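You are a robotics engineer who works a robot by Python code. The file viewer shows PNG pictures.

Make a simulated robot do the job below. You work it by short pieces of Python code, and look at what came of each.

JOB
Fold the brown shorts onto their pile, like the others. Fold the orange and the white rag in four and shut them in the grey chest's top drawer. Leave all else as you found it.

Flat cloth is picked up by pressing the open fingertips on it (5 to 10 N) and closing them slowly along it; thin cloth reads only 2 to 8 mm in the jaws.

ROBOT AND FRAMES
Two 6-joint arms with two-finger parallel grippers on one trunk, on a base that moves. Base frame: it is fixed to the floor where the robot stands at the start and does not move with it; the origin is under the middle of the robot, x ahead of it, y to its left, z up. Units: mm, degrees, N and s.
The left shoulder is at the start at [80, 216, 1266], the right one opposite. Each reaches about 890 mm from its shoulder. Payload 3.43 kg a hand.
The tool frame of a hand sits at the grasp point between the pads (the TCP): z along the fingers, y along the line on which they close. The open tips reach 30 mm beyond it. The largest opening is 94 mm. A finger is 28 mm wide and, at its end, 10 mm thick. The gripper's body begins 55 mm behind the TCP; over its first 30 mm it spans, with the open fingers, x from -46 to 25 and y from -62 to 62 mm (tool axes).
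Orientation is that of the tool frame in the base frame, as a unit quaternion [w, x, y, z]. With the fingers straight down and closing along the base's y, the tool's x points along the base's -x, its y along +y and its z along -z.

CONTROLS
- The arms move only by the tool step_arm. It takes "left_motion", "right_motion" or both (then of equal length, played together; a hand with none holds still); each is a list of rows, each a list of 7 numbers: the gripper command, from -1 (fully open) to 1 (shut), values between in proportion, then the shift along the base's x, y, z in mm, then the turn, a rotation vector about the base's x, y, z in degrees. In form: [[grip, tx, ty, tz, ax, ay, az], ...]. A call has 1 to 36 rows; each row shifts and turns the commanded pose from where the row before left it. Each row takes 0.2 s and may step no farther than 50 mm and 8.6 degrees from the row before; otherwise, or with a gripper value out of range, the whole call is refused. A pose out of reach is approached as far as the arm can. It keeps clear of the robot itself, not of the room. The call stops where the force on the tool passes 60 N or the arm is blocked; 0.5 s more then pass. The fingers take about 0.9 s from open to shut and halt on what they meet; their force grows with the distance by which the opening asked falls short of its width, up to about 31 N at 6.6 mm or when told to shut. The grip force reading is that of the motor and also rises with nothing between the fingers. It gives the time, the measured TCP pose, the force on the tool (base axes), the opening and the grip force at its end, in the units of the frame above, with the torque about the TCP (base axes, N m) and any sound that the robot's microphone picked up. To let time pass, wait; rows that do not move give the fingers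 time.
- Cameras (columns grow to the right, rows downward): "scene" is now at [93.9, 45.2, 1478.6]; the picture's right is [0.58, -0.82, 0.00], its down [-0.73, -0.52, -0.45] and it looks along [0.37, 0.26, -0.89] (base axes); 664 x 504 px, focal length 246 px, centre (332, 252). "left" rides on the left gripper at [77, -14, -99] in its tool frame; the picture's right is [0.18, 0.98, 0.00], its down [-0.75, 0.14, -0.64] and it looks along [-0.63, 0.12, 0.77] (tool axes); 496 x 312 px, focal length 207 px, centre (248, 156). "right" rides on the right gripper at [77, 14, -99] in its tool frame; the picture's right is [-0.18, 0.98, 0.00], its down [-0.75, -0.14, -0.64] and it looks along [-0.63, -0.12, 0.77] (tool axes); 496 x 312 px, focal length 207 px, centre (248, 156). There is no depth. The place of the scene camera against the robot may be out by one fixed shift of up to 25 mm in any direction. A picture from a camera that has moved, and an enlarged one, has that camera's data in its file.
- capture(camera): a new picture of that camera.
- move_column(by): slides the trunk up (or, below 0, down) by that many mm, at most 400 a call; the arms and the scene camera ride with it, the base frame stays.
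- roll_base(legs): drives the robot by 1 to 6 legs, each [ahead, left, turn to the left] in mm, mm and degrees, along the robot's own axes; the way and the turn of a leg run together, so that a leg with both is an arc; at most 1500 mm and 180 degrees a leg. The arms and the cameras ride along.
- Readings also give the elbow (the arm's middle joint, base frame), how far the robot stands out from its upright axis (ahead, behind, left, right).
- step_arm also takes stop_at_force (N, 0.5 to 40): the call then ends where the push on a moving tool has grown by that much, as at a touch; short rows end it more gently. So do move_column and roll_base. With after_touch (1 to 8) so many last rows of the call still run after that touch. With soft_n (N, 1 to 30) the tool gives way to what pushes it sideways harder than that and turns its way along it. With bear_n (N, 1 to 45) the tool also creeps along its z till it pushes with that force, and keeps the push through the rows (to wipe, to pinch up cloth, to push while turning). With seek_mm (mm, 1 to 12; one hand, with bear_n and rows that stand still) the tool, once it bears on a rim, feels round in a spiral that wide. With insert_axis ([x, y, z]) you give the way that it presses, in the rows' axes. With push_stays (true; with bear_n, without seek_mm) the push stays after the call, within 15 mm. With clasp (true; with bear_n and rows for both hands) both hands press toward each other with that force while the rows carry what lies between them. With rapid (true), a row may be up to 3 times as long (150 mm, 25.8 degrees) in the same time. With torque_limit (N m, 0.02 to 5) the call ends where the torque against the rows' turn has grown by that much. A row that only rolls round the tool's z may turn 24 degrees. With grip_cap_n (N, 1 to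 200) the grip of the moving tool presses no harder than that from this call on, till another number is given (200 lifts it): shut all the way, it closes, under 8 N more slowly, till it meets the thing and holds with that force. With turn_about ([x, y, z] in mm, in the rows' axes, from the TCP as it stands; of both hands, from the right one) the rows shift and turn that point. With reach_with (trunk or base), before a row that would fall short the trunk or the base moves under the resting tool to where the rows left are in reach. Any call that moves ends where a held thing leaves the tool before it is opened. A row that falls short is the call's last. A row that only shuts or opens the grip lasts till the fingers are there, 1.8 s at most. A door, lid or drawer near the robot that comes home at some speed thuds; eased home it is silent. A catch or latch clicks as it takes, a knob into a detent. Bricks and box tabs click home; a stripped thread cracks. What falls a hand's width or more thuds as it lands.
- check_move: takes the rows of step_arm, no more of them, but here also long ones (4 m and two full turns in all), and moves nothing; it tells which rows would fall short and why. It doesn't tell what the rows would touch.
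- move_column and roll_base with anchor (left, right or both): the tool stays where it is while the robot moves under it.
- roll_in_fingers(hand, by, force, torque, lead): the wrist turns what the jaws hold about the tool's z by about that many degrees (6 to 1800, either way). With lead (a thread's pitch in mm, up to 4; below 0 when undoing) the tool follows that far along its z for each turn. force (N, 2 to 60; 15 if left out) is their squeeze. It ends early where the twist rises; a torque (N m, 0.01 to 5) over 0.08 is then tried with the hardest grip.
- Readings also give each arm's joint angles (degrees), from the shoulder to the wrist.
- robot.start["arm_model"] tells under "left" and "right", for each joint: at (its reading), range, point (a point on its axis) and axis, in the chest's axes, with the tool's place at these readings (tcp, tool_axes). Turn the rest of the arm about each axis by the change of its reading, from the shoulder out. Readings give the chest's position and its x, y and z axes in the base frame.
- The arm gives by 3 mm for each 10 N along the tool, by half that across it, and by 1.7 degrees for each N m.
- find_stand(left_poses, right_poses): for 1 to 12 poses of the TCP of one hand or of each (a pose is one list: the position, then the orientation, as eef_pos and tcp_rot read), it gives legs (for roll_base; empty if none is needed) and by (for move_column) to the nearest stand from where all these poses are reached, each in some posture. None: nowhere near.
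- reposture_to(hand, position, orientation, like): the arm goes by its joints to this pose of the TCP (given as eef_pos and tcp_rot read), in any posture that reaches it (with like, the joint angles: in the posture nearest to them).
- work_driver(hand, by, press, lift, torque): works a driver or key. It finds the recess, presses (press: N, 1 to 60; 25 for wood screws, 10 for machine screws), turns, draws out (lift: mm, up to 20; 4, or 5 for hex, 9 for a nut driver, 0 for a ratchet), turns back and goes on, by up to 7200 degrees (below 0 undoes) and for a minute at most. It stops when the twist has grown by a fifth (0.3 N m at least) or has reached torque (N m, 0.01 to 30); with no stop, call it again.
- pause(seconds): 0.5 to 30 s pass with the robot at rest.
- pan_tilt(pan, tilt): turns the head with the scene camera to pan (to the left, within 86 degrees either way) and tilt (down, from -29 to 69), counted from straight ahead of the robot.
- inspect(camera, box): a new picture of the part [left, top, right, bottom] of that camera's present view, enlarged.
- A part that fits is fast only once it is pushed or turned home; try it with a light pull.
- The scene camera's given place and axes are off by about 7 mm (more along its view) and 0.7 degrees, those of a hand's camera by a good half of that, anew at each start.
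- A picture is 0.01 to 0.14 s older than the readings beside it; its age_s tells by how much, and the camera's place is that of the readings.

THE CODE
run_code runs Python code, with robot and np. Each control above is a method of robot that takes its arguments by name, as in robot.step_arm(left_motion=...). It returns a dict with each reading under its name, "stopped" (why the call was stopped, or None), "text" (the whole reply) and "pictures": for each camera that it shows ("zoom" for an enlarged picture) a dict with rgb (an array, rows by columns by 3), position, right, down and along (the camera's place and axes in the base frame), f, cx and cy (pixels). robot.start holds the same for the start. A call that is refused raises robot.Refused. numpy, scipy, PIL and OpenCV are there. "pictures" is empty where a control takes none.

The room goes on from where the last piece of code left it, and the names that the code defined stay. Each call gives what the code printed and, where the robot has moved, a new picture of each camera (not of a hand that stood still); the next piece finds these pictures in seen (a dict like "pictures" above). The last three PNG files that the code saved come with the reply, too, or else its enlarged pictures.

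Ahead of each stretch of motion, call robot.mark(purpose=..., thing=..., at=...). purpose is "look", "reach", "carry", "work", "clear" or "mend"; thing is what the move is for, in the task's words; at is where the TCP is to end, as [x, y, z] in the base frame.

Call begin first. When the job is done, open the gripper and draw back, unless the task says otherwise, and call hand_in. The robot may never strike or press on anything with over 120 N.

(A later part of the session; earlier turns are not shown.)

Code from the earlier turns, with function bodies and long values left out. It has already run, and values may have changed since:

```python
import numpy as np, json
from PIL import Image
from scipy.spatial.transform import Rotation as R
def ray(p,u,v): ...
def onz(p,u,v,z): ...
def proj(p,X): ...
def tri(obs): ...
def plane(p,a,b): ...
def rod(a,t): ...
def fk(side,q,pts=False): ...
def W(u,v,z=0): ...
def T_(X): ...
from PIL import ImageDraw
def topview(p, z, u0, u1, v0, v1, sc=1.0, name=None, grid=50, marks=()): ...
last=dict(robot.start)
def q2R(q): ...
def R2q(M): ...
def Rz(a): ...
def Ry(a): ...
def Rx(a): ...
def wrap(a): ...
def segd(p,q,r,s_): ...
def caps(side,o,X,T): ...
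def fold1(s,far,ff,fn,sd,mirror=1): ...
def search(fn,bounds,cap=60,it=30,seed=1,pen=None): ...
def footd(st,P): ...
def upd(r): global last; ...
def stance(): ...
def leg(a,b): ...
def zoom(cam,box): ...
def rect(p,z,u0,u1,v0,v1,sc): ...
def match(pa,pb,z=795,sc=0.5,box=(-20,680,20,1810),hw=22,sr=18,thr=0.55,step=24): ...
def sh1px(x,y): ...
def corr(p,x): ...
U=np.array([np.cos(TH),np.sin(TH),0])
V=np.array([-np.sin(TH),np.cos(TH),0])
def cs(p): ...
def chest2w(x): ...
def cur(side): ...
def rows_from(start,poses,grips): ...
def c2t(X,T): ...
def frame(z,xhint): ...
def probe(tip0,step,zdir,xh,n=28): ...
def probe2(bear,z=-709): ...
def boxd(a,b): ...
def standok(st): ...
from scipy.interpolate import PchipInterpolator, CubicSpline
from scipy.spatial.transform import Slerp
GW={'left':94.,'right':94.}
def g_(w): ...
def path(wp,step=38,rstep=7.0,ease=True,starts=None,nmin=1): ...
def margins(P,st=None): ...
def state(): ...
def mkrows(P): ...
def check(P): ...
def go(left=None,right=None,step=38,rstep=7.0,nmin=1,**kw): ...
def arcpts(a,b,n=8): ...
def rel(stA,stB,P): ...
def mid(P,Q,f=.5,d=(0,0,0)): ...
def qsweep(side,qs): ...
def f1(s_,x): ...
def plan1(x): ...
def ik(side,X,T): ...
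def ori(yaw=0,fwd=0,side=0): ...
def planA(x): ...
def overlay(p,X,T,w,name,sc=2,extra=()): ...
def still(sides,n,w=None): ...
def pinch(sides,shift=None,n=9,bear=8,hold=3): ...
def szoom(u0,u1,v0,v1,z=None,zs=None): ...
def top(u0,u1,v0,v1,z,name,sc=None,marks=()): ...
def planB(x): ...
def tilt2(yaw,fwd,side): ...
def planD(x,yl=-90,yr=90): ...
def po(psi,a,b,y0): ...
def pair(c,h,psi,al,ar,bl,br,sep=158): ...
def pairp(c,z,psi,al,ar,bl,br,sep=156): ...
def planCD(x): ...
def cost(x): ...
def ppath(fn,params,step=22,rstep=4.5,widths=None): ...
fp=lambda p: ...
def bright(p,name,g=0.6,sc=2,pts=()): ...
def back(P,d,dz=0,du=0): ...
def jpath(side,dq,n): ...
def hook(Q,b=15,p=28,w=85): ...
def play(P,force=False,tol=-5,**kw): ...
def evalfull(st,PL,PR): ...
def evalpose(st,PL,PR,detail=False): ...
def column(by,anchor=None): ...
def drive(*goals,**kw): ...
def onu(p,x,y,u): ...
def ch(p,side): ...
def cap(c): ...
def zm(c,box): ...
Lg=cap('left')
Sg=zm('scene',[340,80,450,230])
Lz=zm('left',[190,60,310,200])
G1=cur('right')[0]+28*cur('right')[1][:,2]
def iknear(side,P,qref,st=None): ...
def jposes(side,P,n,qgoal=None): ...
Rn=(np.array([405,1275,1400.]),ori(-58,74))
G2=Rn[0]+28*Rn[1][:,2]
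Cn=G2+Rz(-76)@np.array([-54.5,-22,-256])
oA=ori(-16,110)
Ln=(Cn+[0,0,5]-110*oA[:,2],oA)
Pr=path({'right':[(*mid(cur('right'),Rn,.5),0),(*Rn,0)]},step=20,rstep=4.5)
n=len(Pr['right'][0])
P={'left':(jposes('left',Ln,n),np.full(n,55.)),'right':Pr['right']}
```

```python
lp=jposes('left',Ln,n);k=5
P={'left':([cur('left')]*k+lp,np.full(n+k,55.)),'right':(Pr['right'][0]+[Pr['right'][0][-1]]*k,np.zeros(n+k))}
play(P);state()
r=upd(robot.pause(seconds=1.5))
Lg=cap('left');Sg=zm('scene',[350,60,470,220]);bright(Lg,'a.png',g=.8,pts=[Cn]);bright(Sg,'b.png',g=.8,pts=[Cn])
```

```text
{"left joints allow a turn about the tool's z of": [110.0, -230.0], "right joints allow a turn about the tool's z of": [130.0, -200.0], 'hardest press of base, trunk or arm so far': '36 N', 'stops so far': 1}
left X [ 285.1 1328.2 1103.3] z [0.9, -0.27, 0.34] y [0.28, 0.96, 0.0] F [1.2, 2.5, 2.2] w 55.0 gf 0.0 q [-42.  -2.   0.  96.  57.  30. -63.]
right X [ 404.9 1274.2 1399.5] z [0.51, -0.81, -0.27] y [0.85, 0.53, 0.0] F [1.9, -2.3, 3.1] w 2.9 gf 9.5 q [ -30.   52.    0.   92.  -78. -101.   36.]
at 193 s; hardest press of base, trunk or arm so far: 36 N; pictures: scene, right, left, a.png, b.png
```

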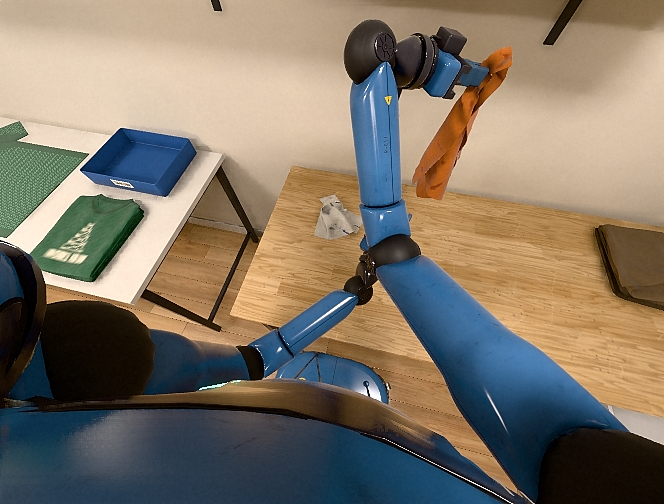

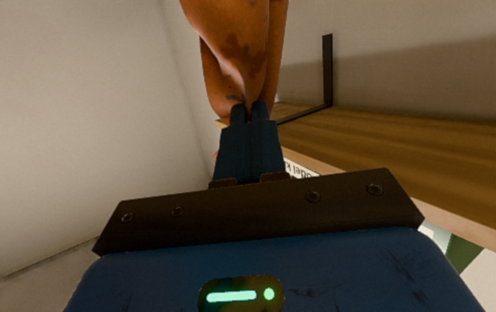

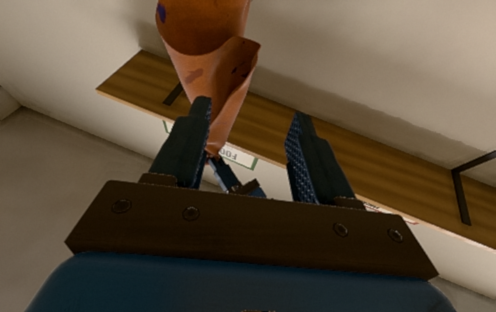

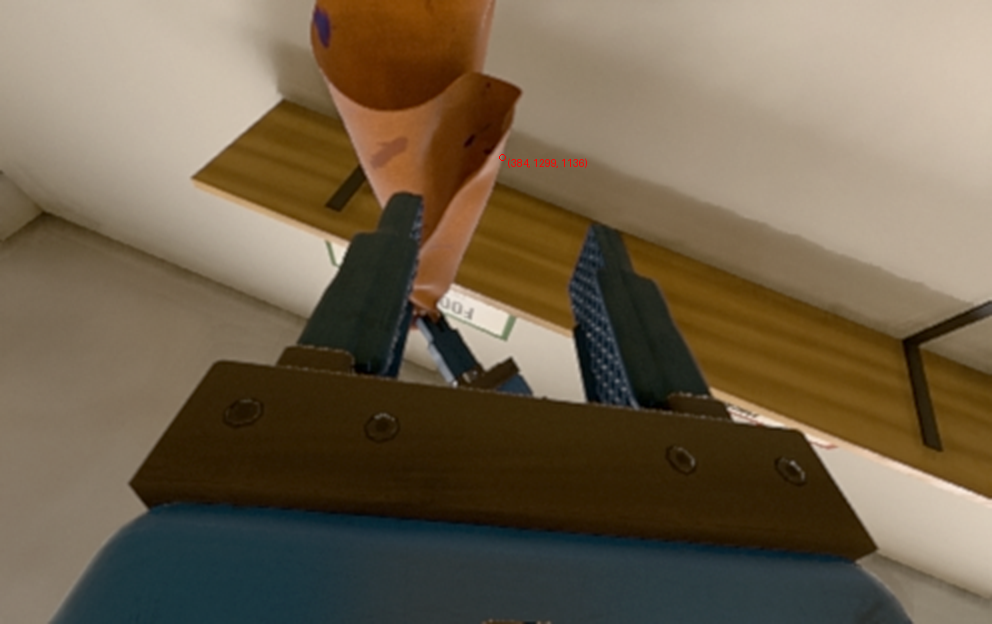

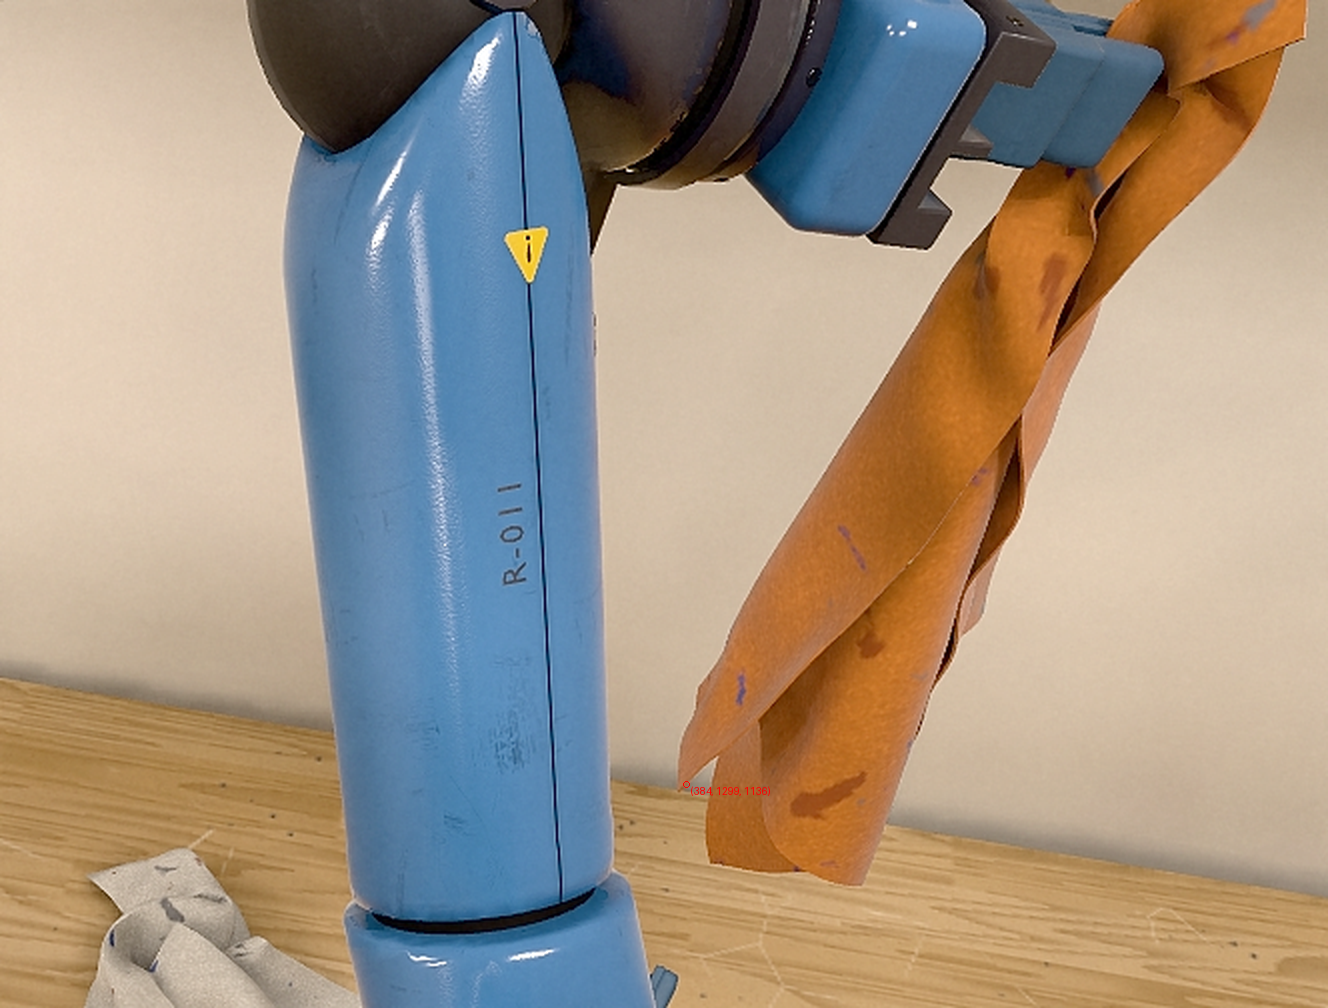

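```python
Lz=zm('left',[205,25,295,115]);Sz=zm('scene',[400,160,445,205]);bright(Lz,'a.png',g=.7,sc=2,pts=[Cn]);bright(Sz,'b.png',g=.8,sc=1,pts=[Cn])
o,d=ray(Sg,680/2,790/2)
I=Image.open('a.png');dd=ImageDraw.Draw(I)
for t in range(640,780,10):
    X=o+d*t;x,y=proj(Lz,X)*2;dd.ellipse([x-2,y-2,x+2,y+2],outline='cyan');dd.text((x+30,y),str(T_(X).round()),fill='blue')
I.save('a.png')
```

```text
at 193 s; hardest press of base, trunk or arm so far: 36 N; pictures: b.png, a.png
```

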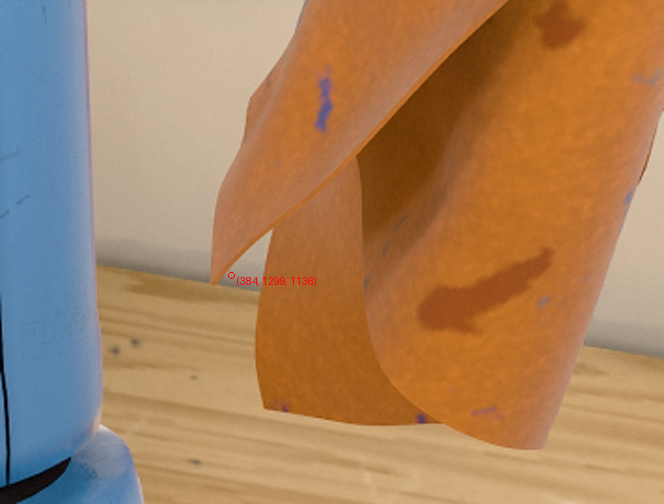

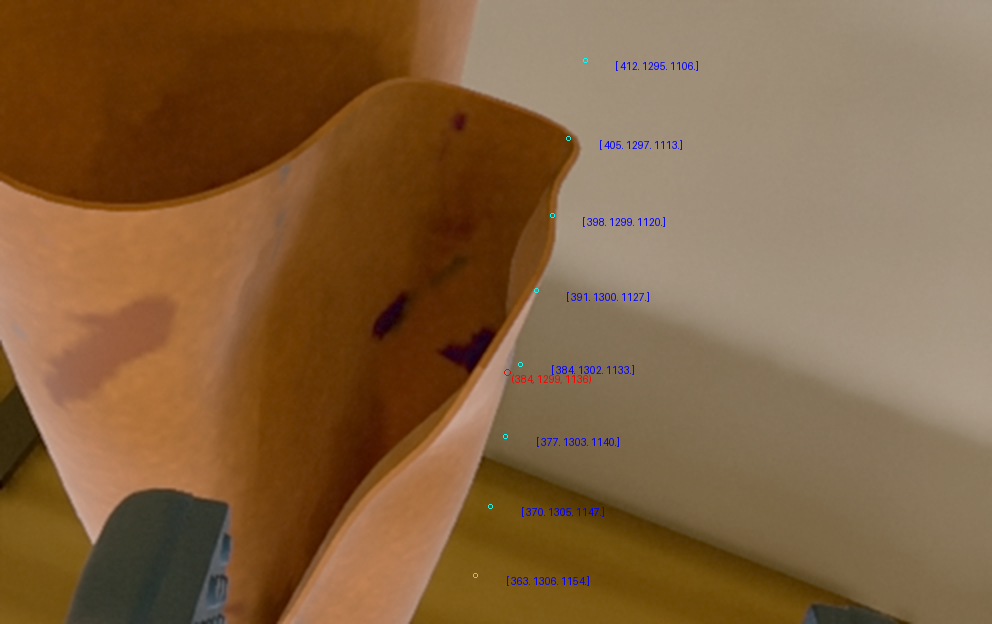

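```python
oA=ori(-11,110);GA=np.array([385,1301,1142.])
P={'left':(jposes('left',(GA-48*oA[:,2],oA),6),np.linspace(50,40,6))};print(margins(P));play(P);state()
Lz2=zm('left',[190,30,320,150]);bright(Lz2,'a.png',g=.7,sc=2,pts=[(383,1302,1134),(391,1300,1127),(377,1303,1140)]);bright(zm('scene',[385,160,445,225]),'b.png',g=.8,sc=1,pts=[(383,1302,1134)])
```

```text
[(23, 'leftbody'), (22, 'leftbody'), (19, 'leftbody'), (18, 'leftbody'), (20, 'leftbody'), (22, 'leftbody')]
{"left joints allow a turn about the tool's z of": [100.0, -240.0], 'hardest press of base, trunk or arm so far': '36 N', 'stops so far': 1}
left X [ 341.7 1309.4 1126.1] z [0.92, -0.18, 0.35] y [0.19, 0.98, -0.0] F [-0.2, 1.1, 0.6] w 40.0 gf 0.1 q [-41.   8.   0.  88.  62.  33. -70.]
right X [ 405.1 1274.4 1399.4] z [0.51, -0.81, -0.27] y [0.85, 0.53, 0.0] F [1.9, -2.1, 2.8] w 2.9 gf 9.0 q [ -30.   52.    0.   92.  -78. -101.   36.]
at 195 s; hardest press of base, trunk or arm so far: 36 N; pictures: scene, left, a.png, b.png
```

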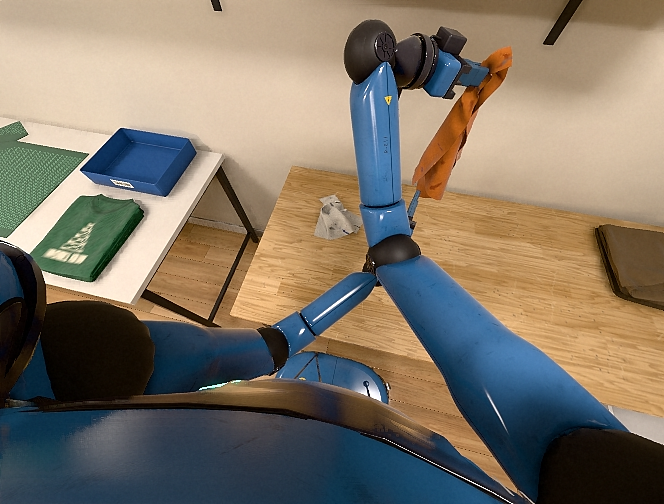

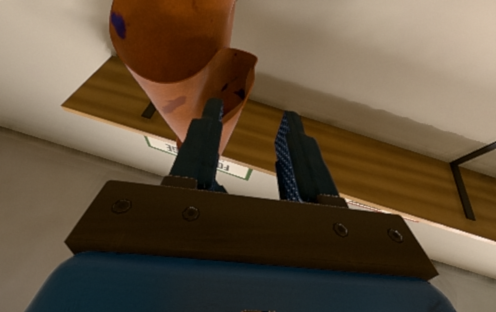

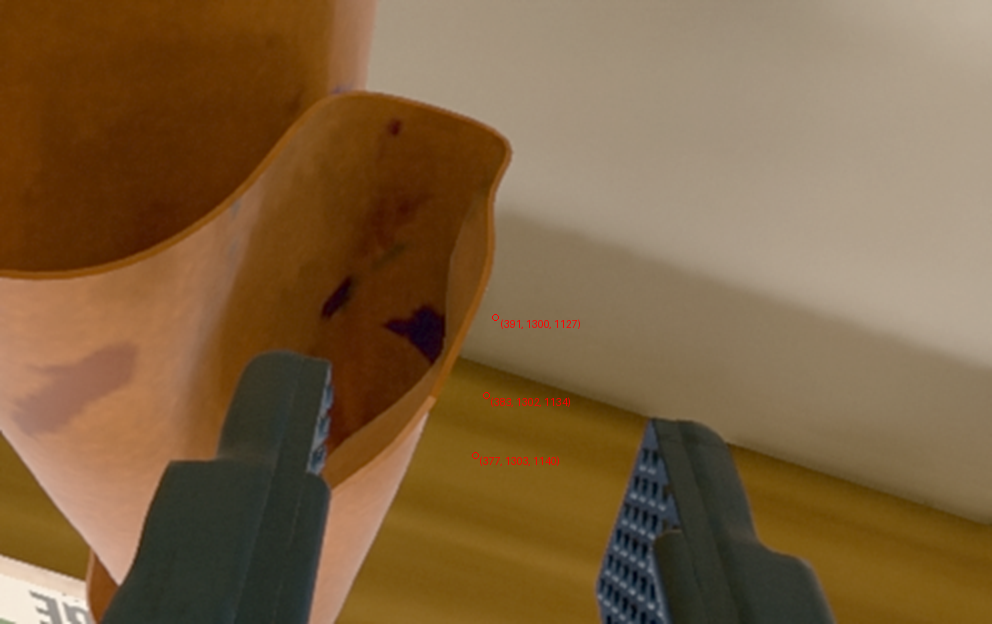

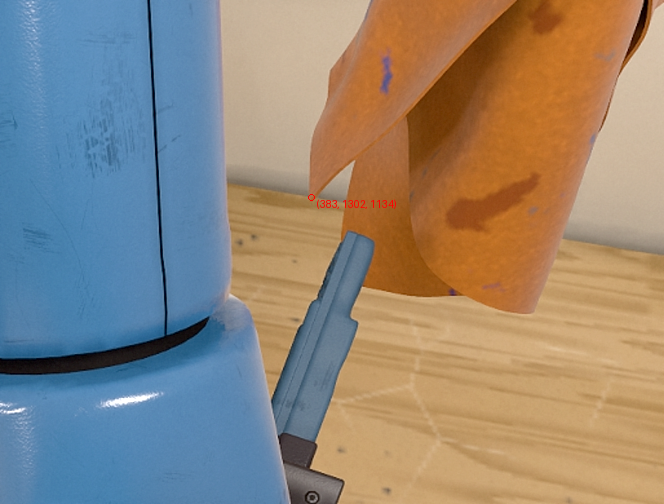

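```python
X,e=tri([(Lz2,431/2,398/2),(Sg,680/2,790/2)]);print(T_(X),e)
GA=np.array([386,1295,1142.])
P={'left':(jposes('left',(GA,oA),6),np.full(6,40.))};play(P)
bright(zm('left',[190,30,320,170]),'a.png',g=.7,sc=2)
r=upd(robot.step_arm(left_motion=[[g_(w),0,0,0,0,0,0] for w in (26,12,0,0,0)]));GW['left']=0;state()
bright(zm('left',[190,30,320,170]),'b.png',g=.7,sc=2);bright(zm('scene',[385,160,445,225]),'c.png',g=.8,sc=1)
```

```text
[ 381.6 1298.2 1135.6] [array([13.,  2.]), array([4.4, 1.1])]
{"left joints allow a turn about the tool's z of": [100.0, -240.0], 'hardest press of base, trunk or arm so far': '36 N', 'stops so far': 1}
left X [ 385.6 1295.9 1142.1] z [0.92, -0.18, 0.35] y [0.19, 0.98, -0.0] F [-0.1, 1.7, 1.3] w 6.1 gf 12.6 q [-39.  15.   0.  82.  61.  30. -68.]
right X [ 405.  1274.4 1399.5] z [0.51, -0.82, -0.27] y [0.85, 0.53, -0.0] F [2.4, -2.2, 2.9] w 2.9 gf 9.4 q [ -30.   52.    0.   92.  -78. -101.   36.]
at 204 s; hardest press of base, trunk or arm so far: 36 N; pictures: scene, left, a.png, b.png, c.png
```

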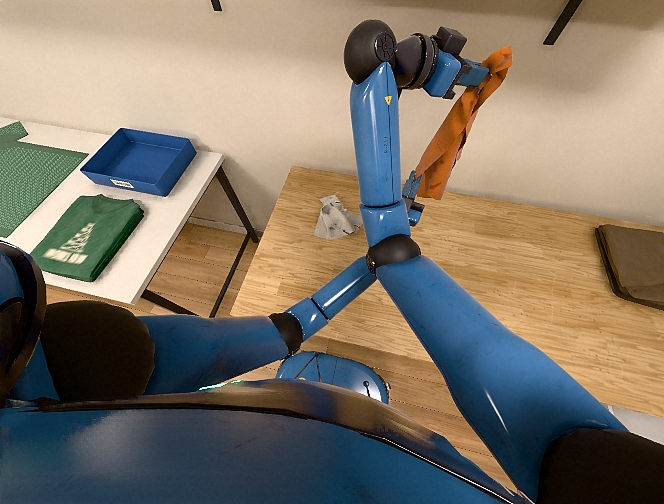

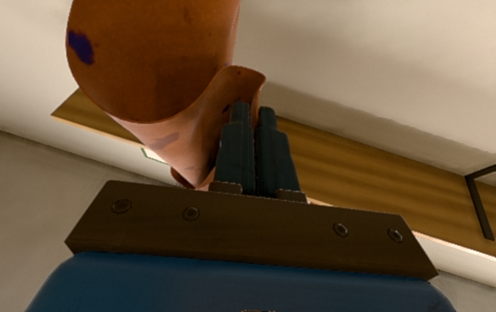

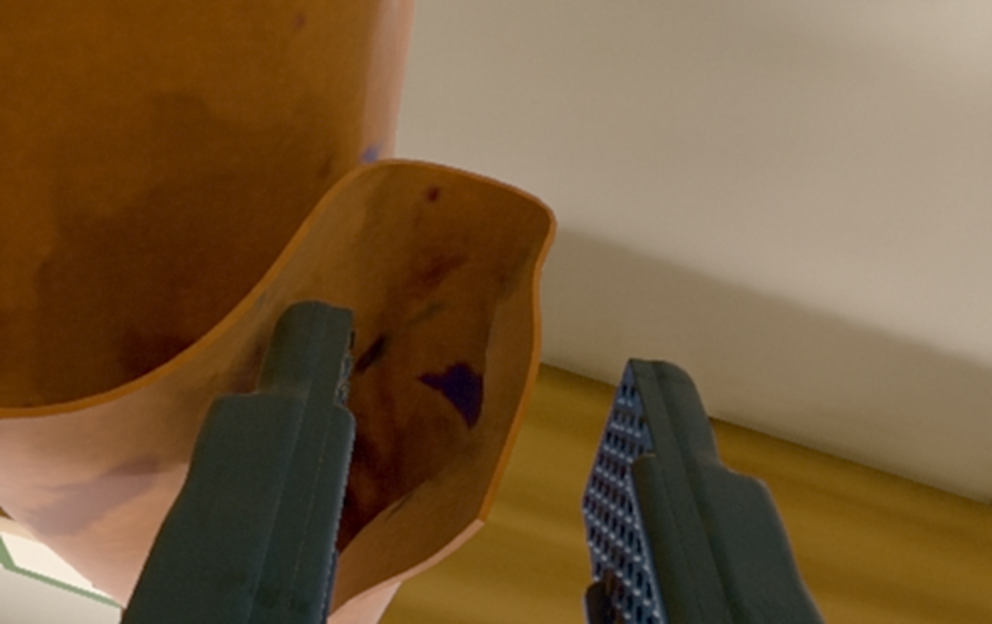

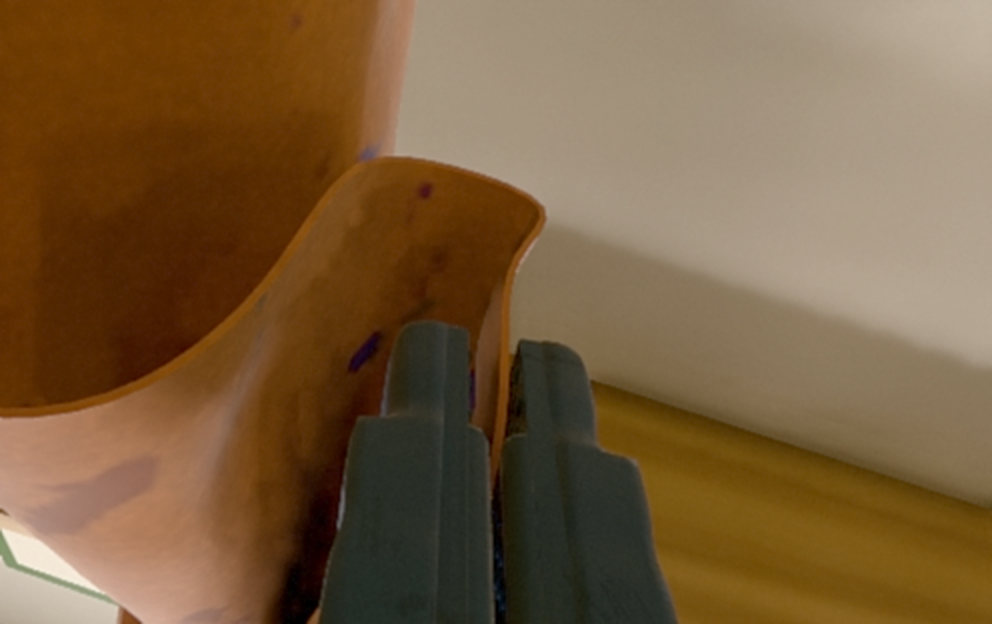

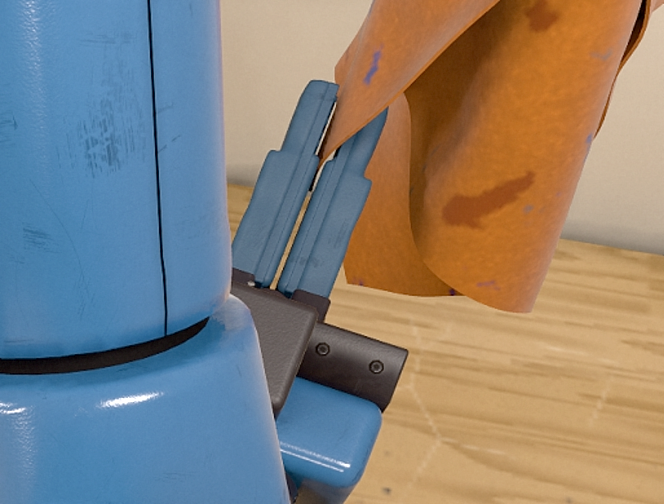

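```python
def jmulti(side,poses,ns,first=None):
    q=[np.array(last[side+'_joint angles'],float)];Ps=[cur(side)]+list(poses)
    for P in poses: q.append(iknear(side,P,q[-1]))
    t=np.r_[0,np.cumsum(ns)].astype(float);N=int(t[-1])+1;w=np.ones(N);w[0]=w[-1]=.5;ts=np.clip(np.cumsum(w)/w.sum()*t[-1],0,t[-1])
    F=[c2t(*fk(side,a)) for a in q];dX=np.array([P[0]-f[0] for P,f in zip(Ps,F)]);dR=Slerp(t,R.from_matrix([P[1]@f[1].T for P,f in zip(Ps,F)]));o=[]
    for a,tt_ in zip(PchipInterpolator(t,np.array(q))(ts),ts):
        X,T=c2t(*fk(side,a));o.append((X+np.array([np.interp(tt_,t,dX[:,i]) for i in range(3)]),dR(tt_).as_matrix()@T))
    return o,np.array(q)
def orr(b,p,roll): return ori(b,p)@Rz(roll)
print(orr(0,90,90)[:,0])
def steps(poses,side):
    rr=np.array(rows_from(cur(side),poses,[0]*len(poses)));return np.linalg.norm(rr[:,1:4],axis=1).max().round(),np.linalg.norm(rr[:,4:],axis=1).max().round(1)
Lw=[(np.array([385,1350,1215.]),orr(-22,92,40)),(np.array([395,1350,1375.]),orr(-32,72,90))]
Rw=[(np.array([400,1150,1290.]),ori(-15,78)),(np.array([360,1215,1180.]),ori(22,84))]
lp,ql=jmulti('left',Lw,[10,11]);rp,qr=jmulti('right',Rw,[10,11]);print(ql,qr,steps(lp,'left'),steps(rp,'right'))
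P={'left':(lp,np.zeros(len(lp))),'right':(rp,np.zeros(len(rp)))}
print(margins(P),check(P));print([round(np.linalg.norm(a[0]+25*a[1][:,2]-b[0]-28*b[1][:,2])) for a,b in zip([cur('left')]+lp,[cur('right')]+rp)])
```

```text
[-0.  1. -0.]
[[-38.6  15.4   0.   81.7  61.   29.7 -67.6]
 [-28.2  12.3   0.  111.4 -12.  -32.2 -30. ]
 [-22.7  40.6   0.  117.3   8.7 -86.2 -93.4]] [[ -29.6   52.4    0.    92.3  -78.5 -101.1   36. ]
 [  -2.9   20.8    0.   127.1  -18.3  -71.4    9.8]
 [   7.8    2.1    0.   123.2   40.5  -50.   -32.2]] (np.float64(32.0), np.float64(10.4)) (np.float64(31.0), np.float64(4.5))
[(44, 'arms'), (33, 'arms'), (36, 'arms'), (38, 'arms'), (25, 'arms'), (31, 'arms'), (49, 'leftbody'), (50, 'leftbody'), (51, 'leftbody'), (52, 'leftbody'), (54, 'leftbody'), (57, 'leftbody'), (60, 'rightlim'), (60, 'rightlim'), (60, 'rightlim'), (61, 'rightlim'), (62, 'rightlim'), (63, 'rightlim'), (65, 'rightlim'), (67, 'rightlim'), (64, 'rightbody'), (63, 'rightbody')] left hand would fall short: row 6 (row 6: the arm can't take that pose from this posture; short by 9.0 mm and 5.0 degrees; the last pose is in reach with the trunk moved by -300.0 mm; with reach_with the robot looks for a place from which the rows are in reach)
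[245, 221, 187, 169, 162, 162, 168, 177, 189, 200, 208, 211, 211, 209, 206, 203, 200, 198, 197, 199, 205, 215, 223]
at 204 s; hardest press of base, trunk or arm so far: 36 N; pictures: scene
```

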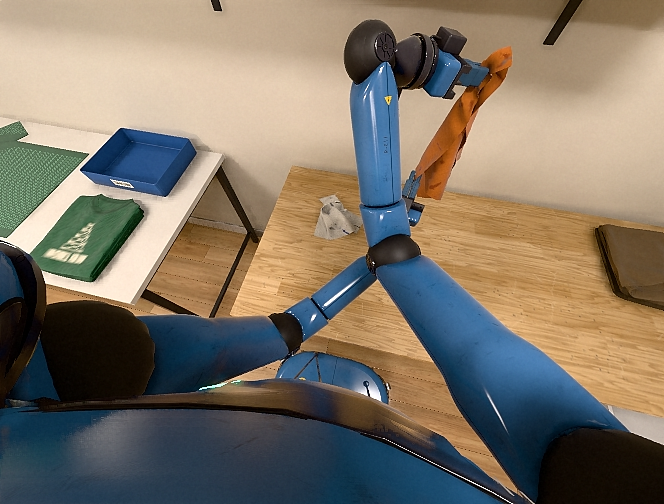

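```python
viaL=c2t(*fk('left',np.array([-27,12,0,110,58,-28,-92.])));print(viaL[0],viaL[1][:,2],viaL[1][:,0])
Lw=[viaL,(np.array([395,1350,1375.]),orr(-32,72,90))]
Rw=[(np.array([400,1110,1300.]),ori(-15,78)),(np.array([360,1215,1180.]),ori(22,84))]
lp,ql=jmulti('left',Lw,[11,11]);rp,qr=jmulti('right',Rw,[11,11]);print(ql,steps(lp,'left'),steps(rp,'right'))
P={'left':(lp,np.zeros(len(lp))),'right':(rp,np.zeros(len(rp)))}
print(margins(P),check(P));dd=[round(np.linalg.norm(a[0]+25*a[1][:,2]-b[0]-28*b[1][:,2])) for a,b in zip([cur('left')]+lp,[cur('right')]+rp)];print(dd)
```

```text
[ 324.2 1277.6 1251.7] [ 0.6 -0.8  0.3] [ 0.7  0.3 -0.7]
[[-38.6  15.4   0.   81.7  61.   29.7 -67.6]
 [-27.   12.    0.  110.   58.  -28.  -92. ]
 [-22.7  40.6   0.  117.3   8.7 -86.2 -93.4]] (np.float64(32.0), np.float64(6.8)) (np.float64(37.0), np.float64(4.8))
[(46, 'rightlim'), (40, 'arms'), (44, 'arms'), (46, 'leftbody'), (47, 'leftbody'), (48, 'leftbody'), (49, 'leftbody'), (50, 'leftbody'), (51, 'leftbody'), (52, 'leftbody'), (53, 'leftbody'), (48, 'arms'), (32, 'arms'), (17, 'arms'), (5, 'arms'), (1, 'arms'), (10, 'arms'), (31, 'arms'), (60, 'arms'), (65, 'rightlim'), (67, 'rightlim'), (65, 'rightbody'), (63, 'rightbody')] every row is in reach
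[245, 234, 219, 211, 209, 210, 212, 214, 212, 208, 200, 189, 175, 162, 149, 137, 125, 117, 115, 123, 141, 169, 204, 223]
at 204 s; hardest press of base, trunk or arm so far: 36 N; pictures: scene
```

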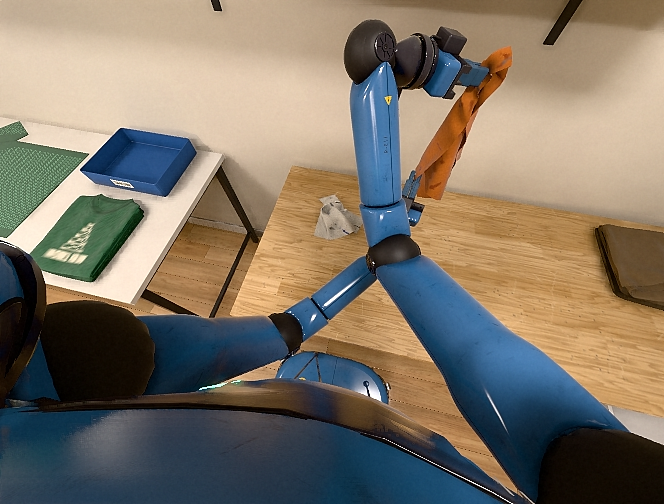

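```python
viaL=c2t(*fk('left',np.array([-16,12,0,110,58,-28,-92.])))
Lw=[viaL,(np.array([400,1370,1375.]),orr(-30,72,90))]
Rw=[(np.array([400,1160,1290.]),ori(-15,78)),(np.array([370,1215,1190.]),ori(18,84))]
lp,ql=jmulti('left',Lw,[11,11]);rp,qr=jmulti('right',Rw,[11,11])
P={'left':(lp,np.zeros(len(lp))),'right':(rp,np.zeros(len(rp)))}
dd=[round(np.linalg.norm(a[0]+25*a[1][:,2]-b[0]-28*b[1][:,2])) for a,b in zip([cur('left')]+lp,[cur('right')]+rp)];print(dd,min(margins(P)))
assert max(dd)<250 and min(margins(P))[0]>20
robot.mark(purpose='work',thing='the orange rag: hang it from its corner',at=list(W(400,1370,1375)))
play(P);state()
bright(zm('scene',[340,50,520,240]),'a.png',g=.8)
```

```text
[245, 234, 221, 217, 221, 228, 235, 241, 243, 241, 233, 219, 201, 185, 171, 160, 152, 148, 150, 158, 172, 192, 214, 226] (46, 'rightlim')
{"left joints allow a turn about the tool's z of": [70.0, -260.0], "right joints allow a turn about the tool's z of": [190.0, -140.0], 'hardest press of base, trunk or arm so far': '36 N', 'stops so far': 1}
left X [ 400.2 1366.6 1370. ] z [0.82, -0.48, -0.33] y [0.28, -0.17, 0.95] F [-0.9, -8.0, -14.3] w 2.2 gf 31.3 q [-21.  40.   0. 118.   8. -87. -94.]
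right X [ 370.7 1216.5 1196.2] z [0.95, 0.31, -0.09] y [-0.31, 0.95, 0.02] F [2.8, 4.5, 15.1] w 4.7 gf 31.0 q [  5.   4.   0. 124.  33. -48. -25.]
at 209 s; hardest press of base, trunk or arm so far: 36 N; pictures: scene, right, left, a.png
```

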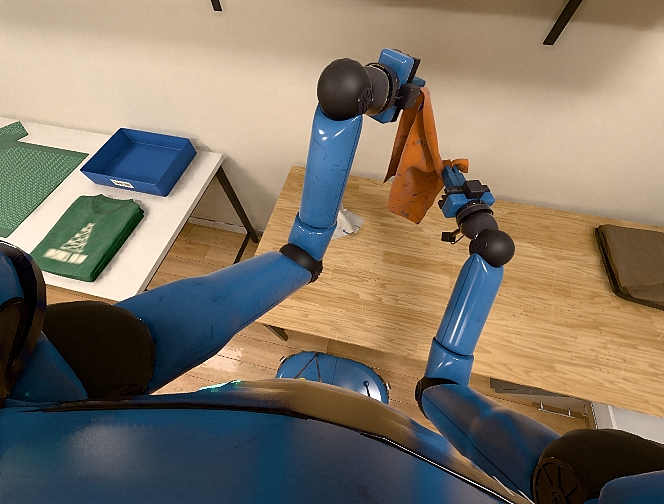

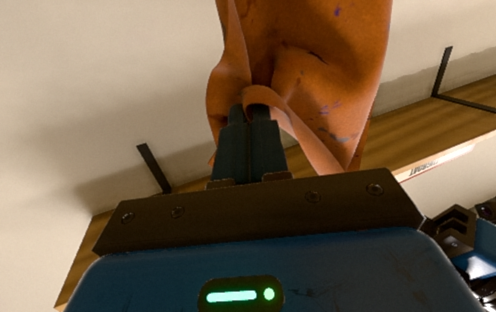

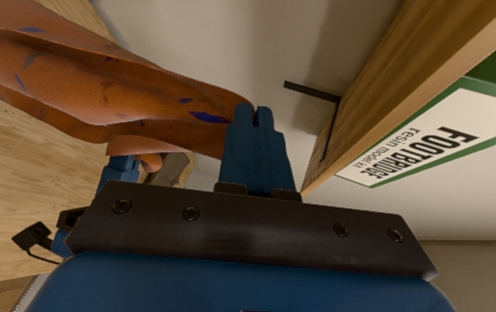

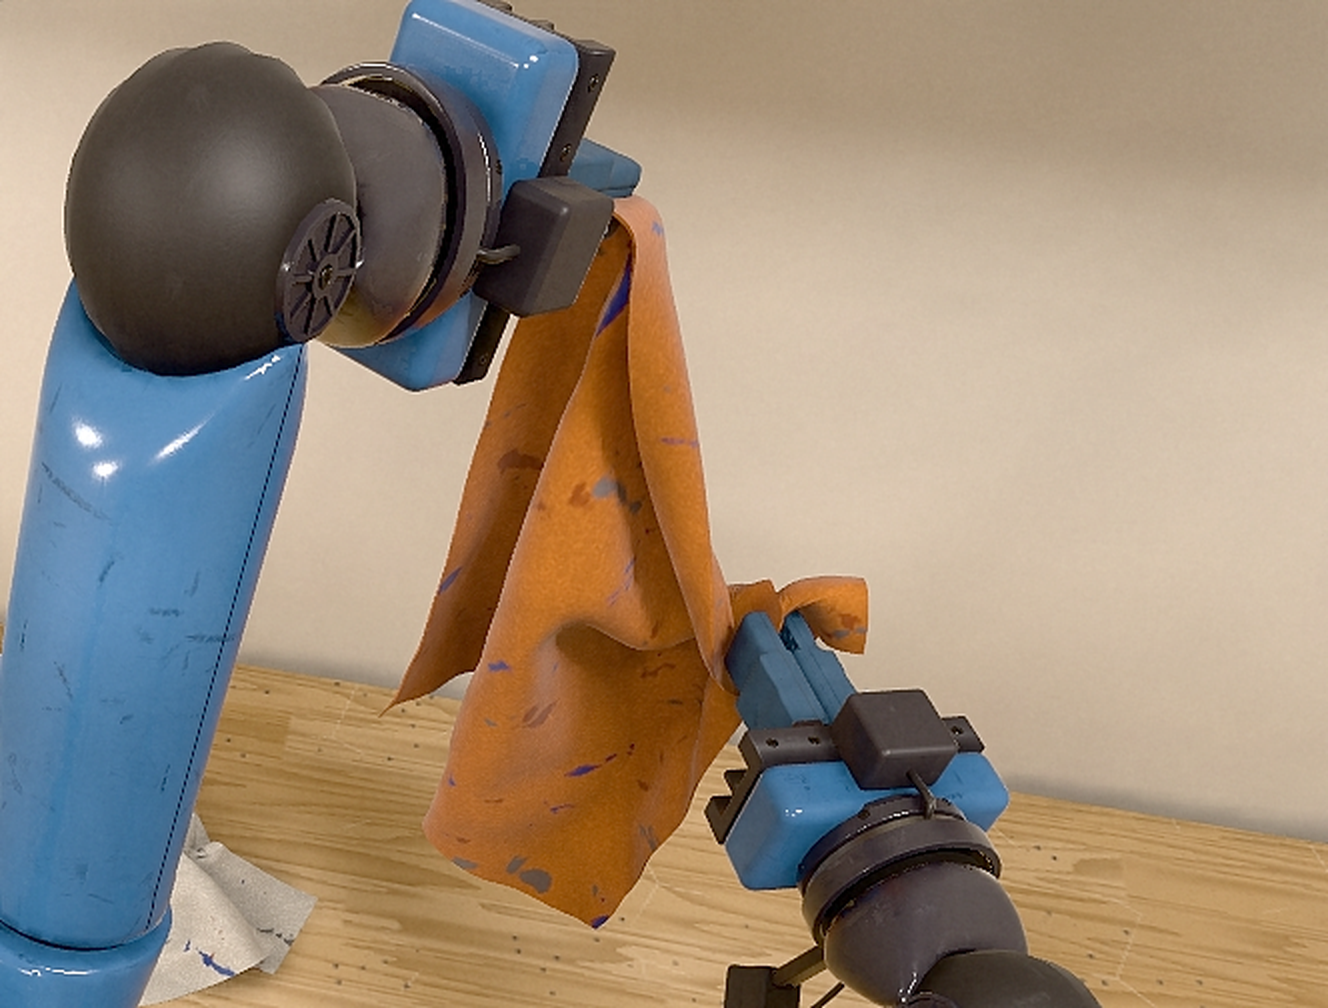

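```python
r_=cur('right')
P={'right':([(r_[0]+d,r_[1]) for d in (np.array([0,4,6.]),np.array([0,6,8.]),np.array([0,6,8.]),np.array([-10,2,8.]),np.array([-30,-6,4.]),np.array([-55,-16,-4.]),np.array([-75,-24,-15.]),np.array([-85,-28,-22.]))],np.array([0,15,30,36,36,40,45,45.]))}
robot.mark(purpose='clear',thing='the orange rag',at=list(W(*P['right'][0][-1][0])))
play(P);r=upd(robot.pause(seconds=2));state()
Sg=zm('scene',[360,70,480,240]);Rg=cap('right');Lg=cap('left');bright(Sg,'a.png',g=.8);bright(Rg,'b.png',g=.8);bright(Lg,'c.png',g=.8)
```

```text
{"right joints allow a turn about the tool's z of": [200.0, -130.0], 'hardest press of base, trunk or arm so far': '36 N', 'stops so far': 1}
left X [ 399.7 1369.3 1374.9] z [0.83, -0.47, -0.31] y [0.27, -0.15, 0.95] F [0.5, -1.1, -1.7] w 1.9 gf 31.1 q [-21.  40.   0. 118.   8. -86. -93.]
right X [ 285.1 1186.9 1167.9] z [0.95, 0.3, -0.11] y [-0.3, 0.95, 0.01] F [1.6, -2.3, 3.0] w 44.6 gf 0.1 q [ 13. -11.   0. 134.  42. -50. -34.]
at 215 s; hardest press of base, trunk or arm so far: 36 N; pictures: scene, right, left, a.png, b.png, c.png
```

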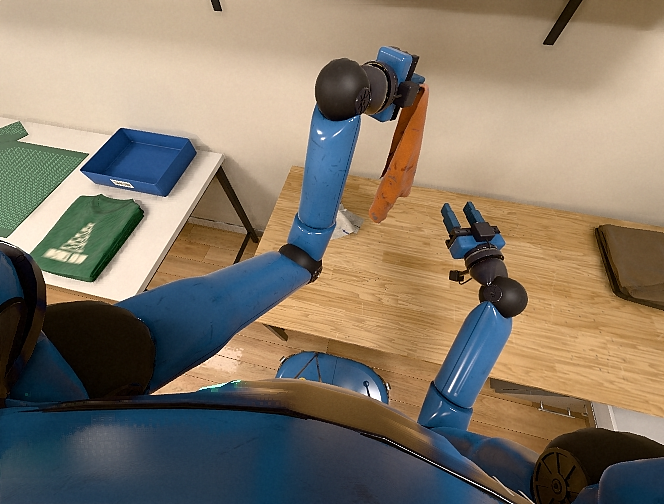

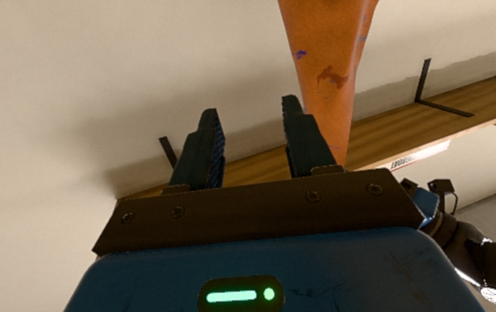

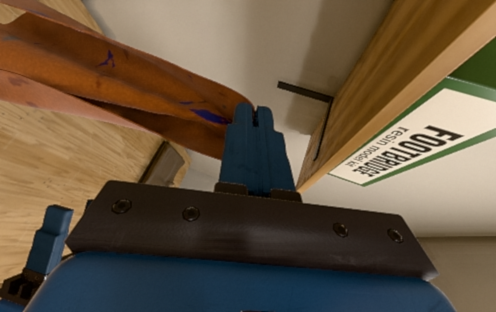

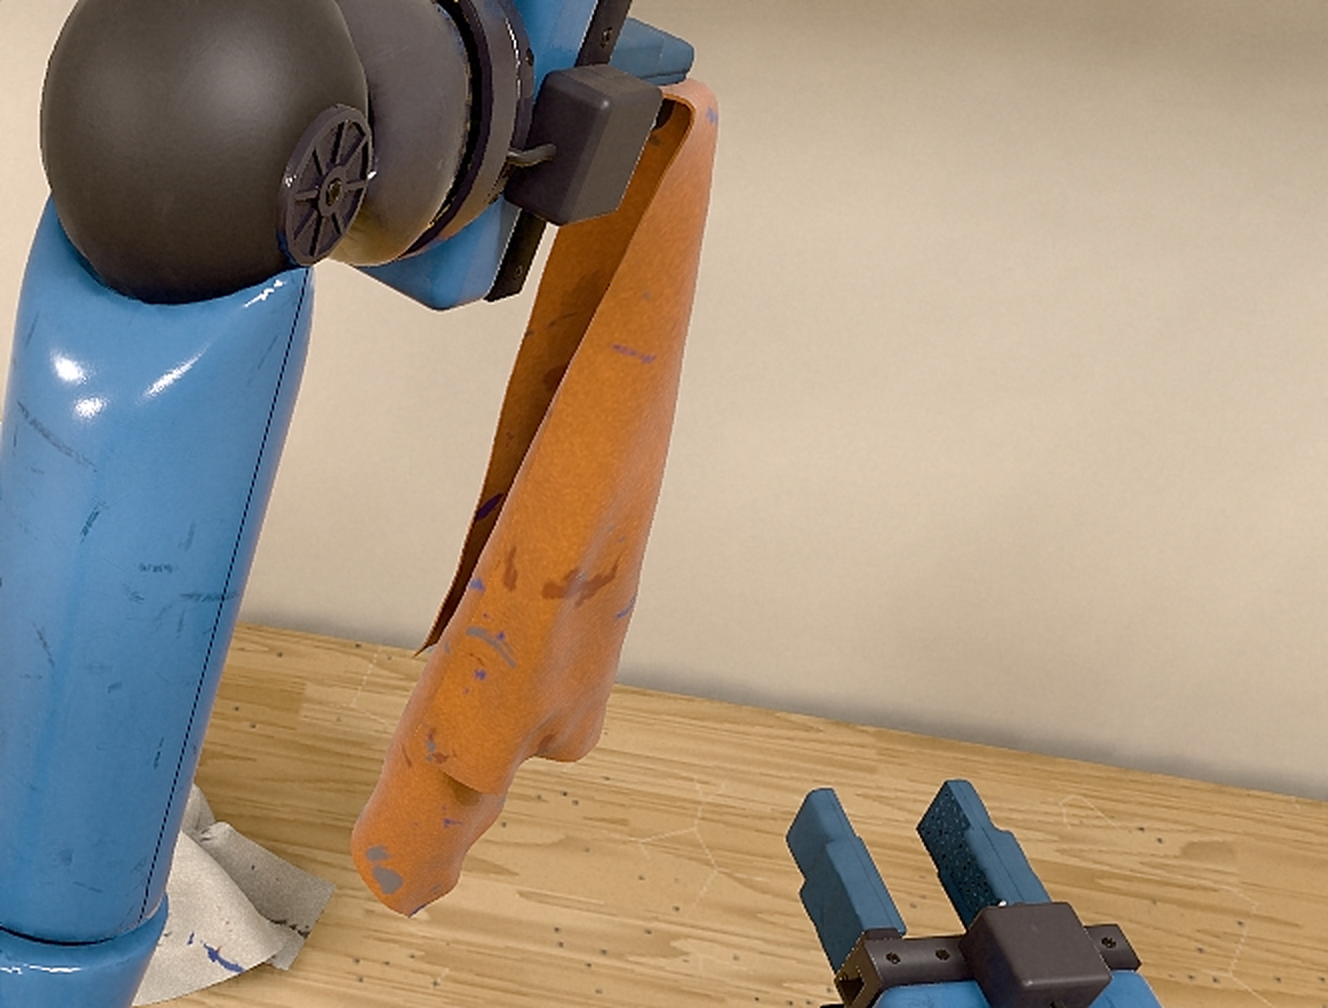

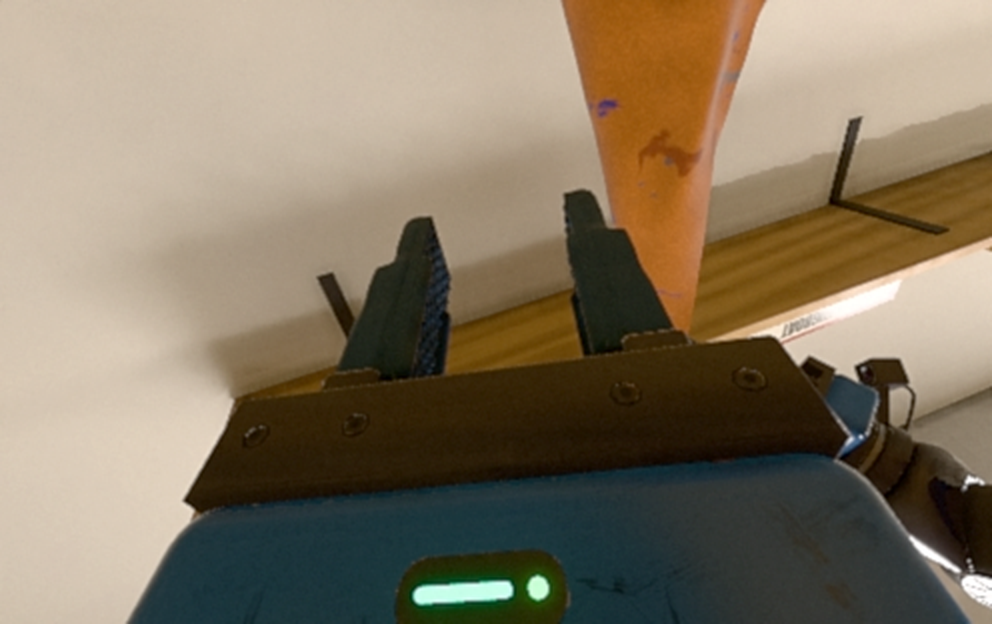

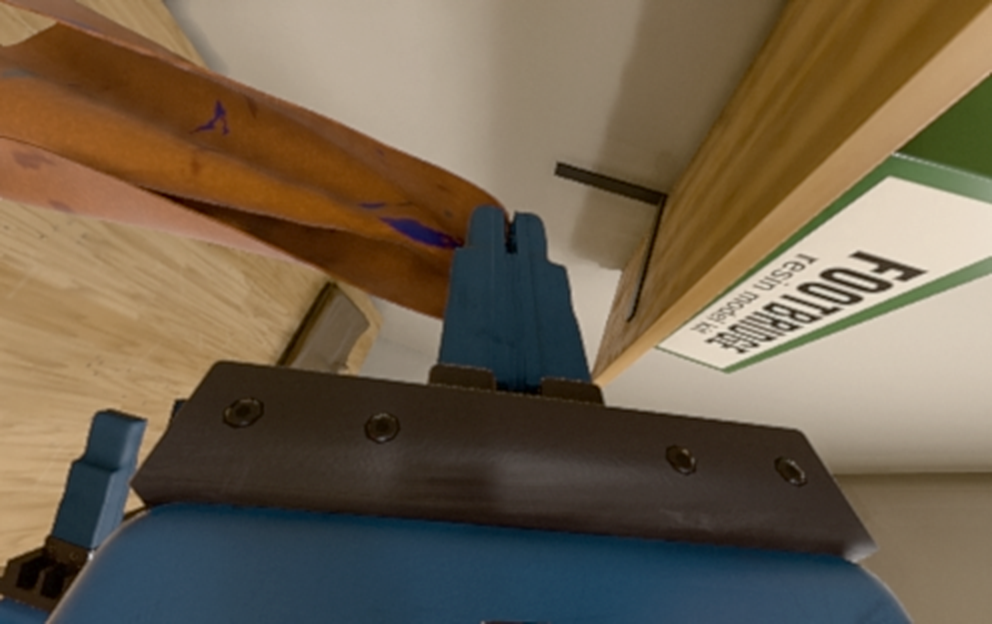

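```python
GL=cur('left')[0]+15*cur('left')[1][:,2];print(GL)
X,e=tri([(Sg,415/2,657/2),(Lg,62/2,22/2)]);print('c3',T_(X),e,np.linalg.norm(T_(X)-GL))
def onsphere(p,x,y,c,rad):
    o,d=ray(p,x,y);o=T_(o);d=np.array([d@U,d@V,d[2]]);b=d@(o-c);D=b*b-((o-c)@(o-c)-rad**2);return o+d*(-b+np.sqrt(max(D,0)))
for rad in (275,285,295): print('c1',onsphere(Sg,437/2,768/2,GL,rad),'lowfold',onsphere(Sg,503/2,792/2,GL,rad))
print('bottom',onsphere(Sg,410/2,915/2,GL,400))
bright(zm('scene',[365,175,420,230]),'a.png',g=.8,sc=2)
```

```text
[ 412.1 1362.2 1370.3]
c3 [ 449.6 1370.7 1102.5] [array([ 28. , -24.6]), array([-59.9, -18.4])] 270.53382982649407
c1 [ 342.6 1374.4 1104.5] lowfold [ 332.5 1343.4 1107.8]
c1 [ 354.  1373.5 1091.5] lowfold [ 344.1 1341.7 1094.3]
c1 [ 364.6 1372.7 1079.4] lowfold [ 354.9 1340.1 1081.8]
bottom [ 350.7 1366.9  975.1]
at 218 s; hardest press of base, trunk or arm so far: 36 N; pictures: a.png
```

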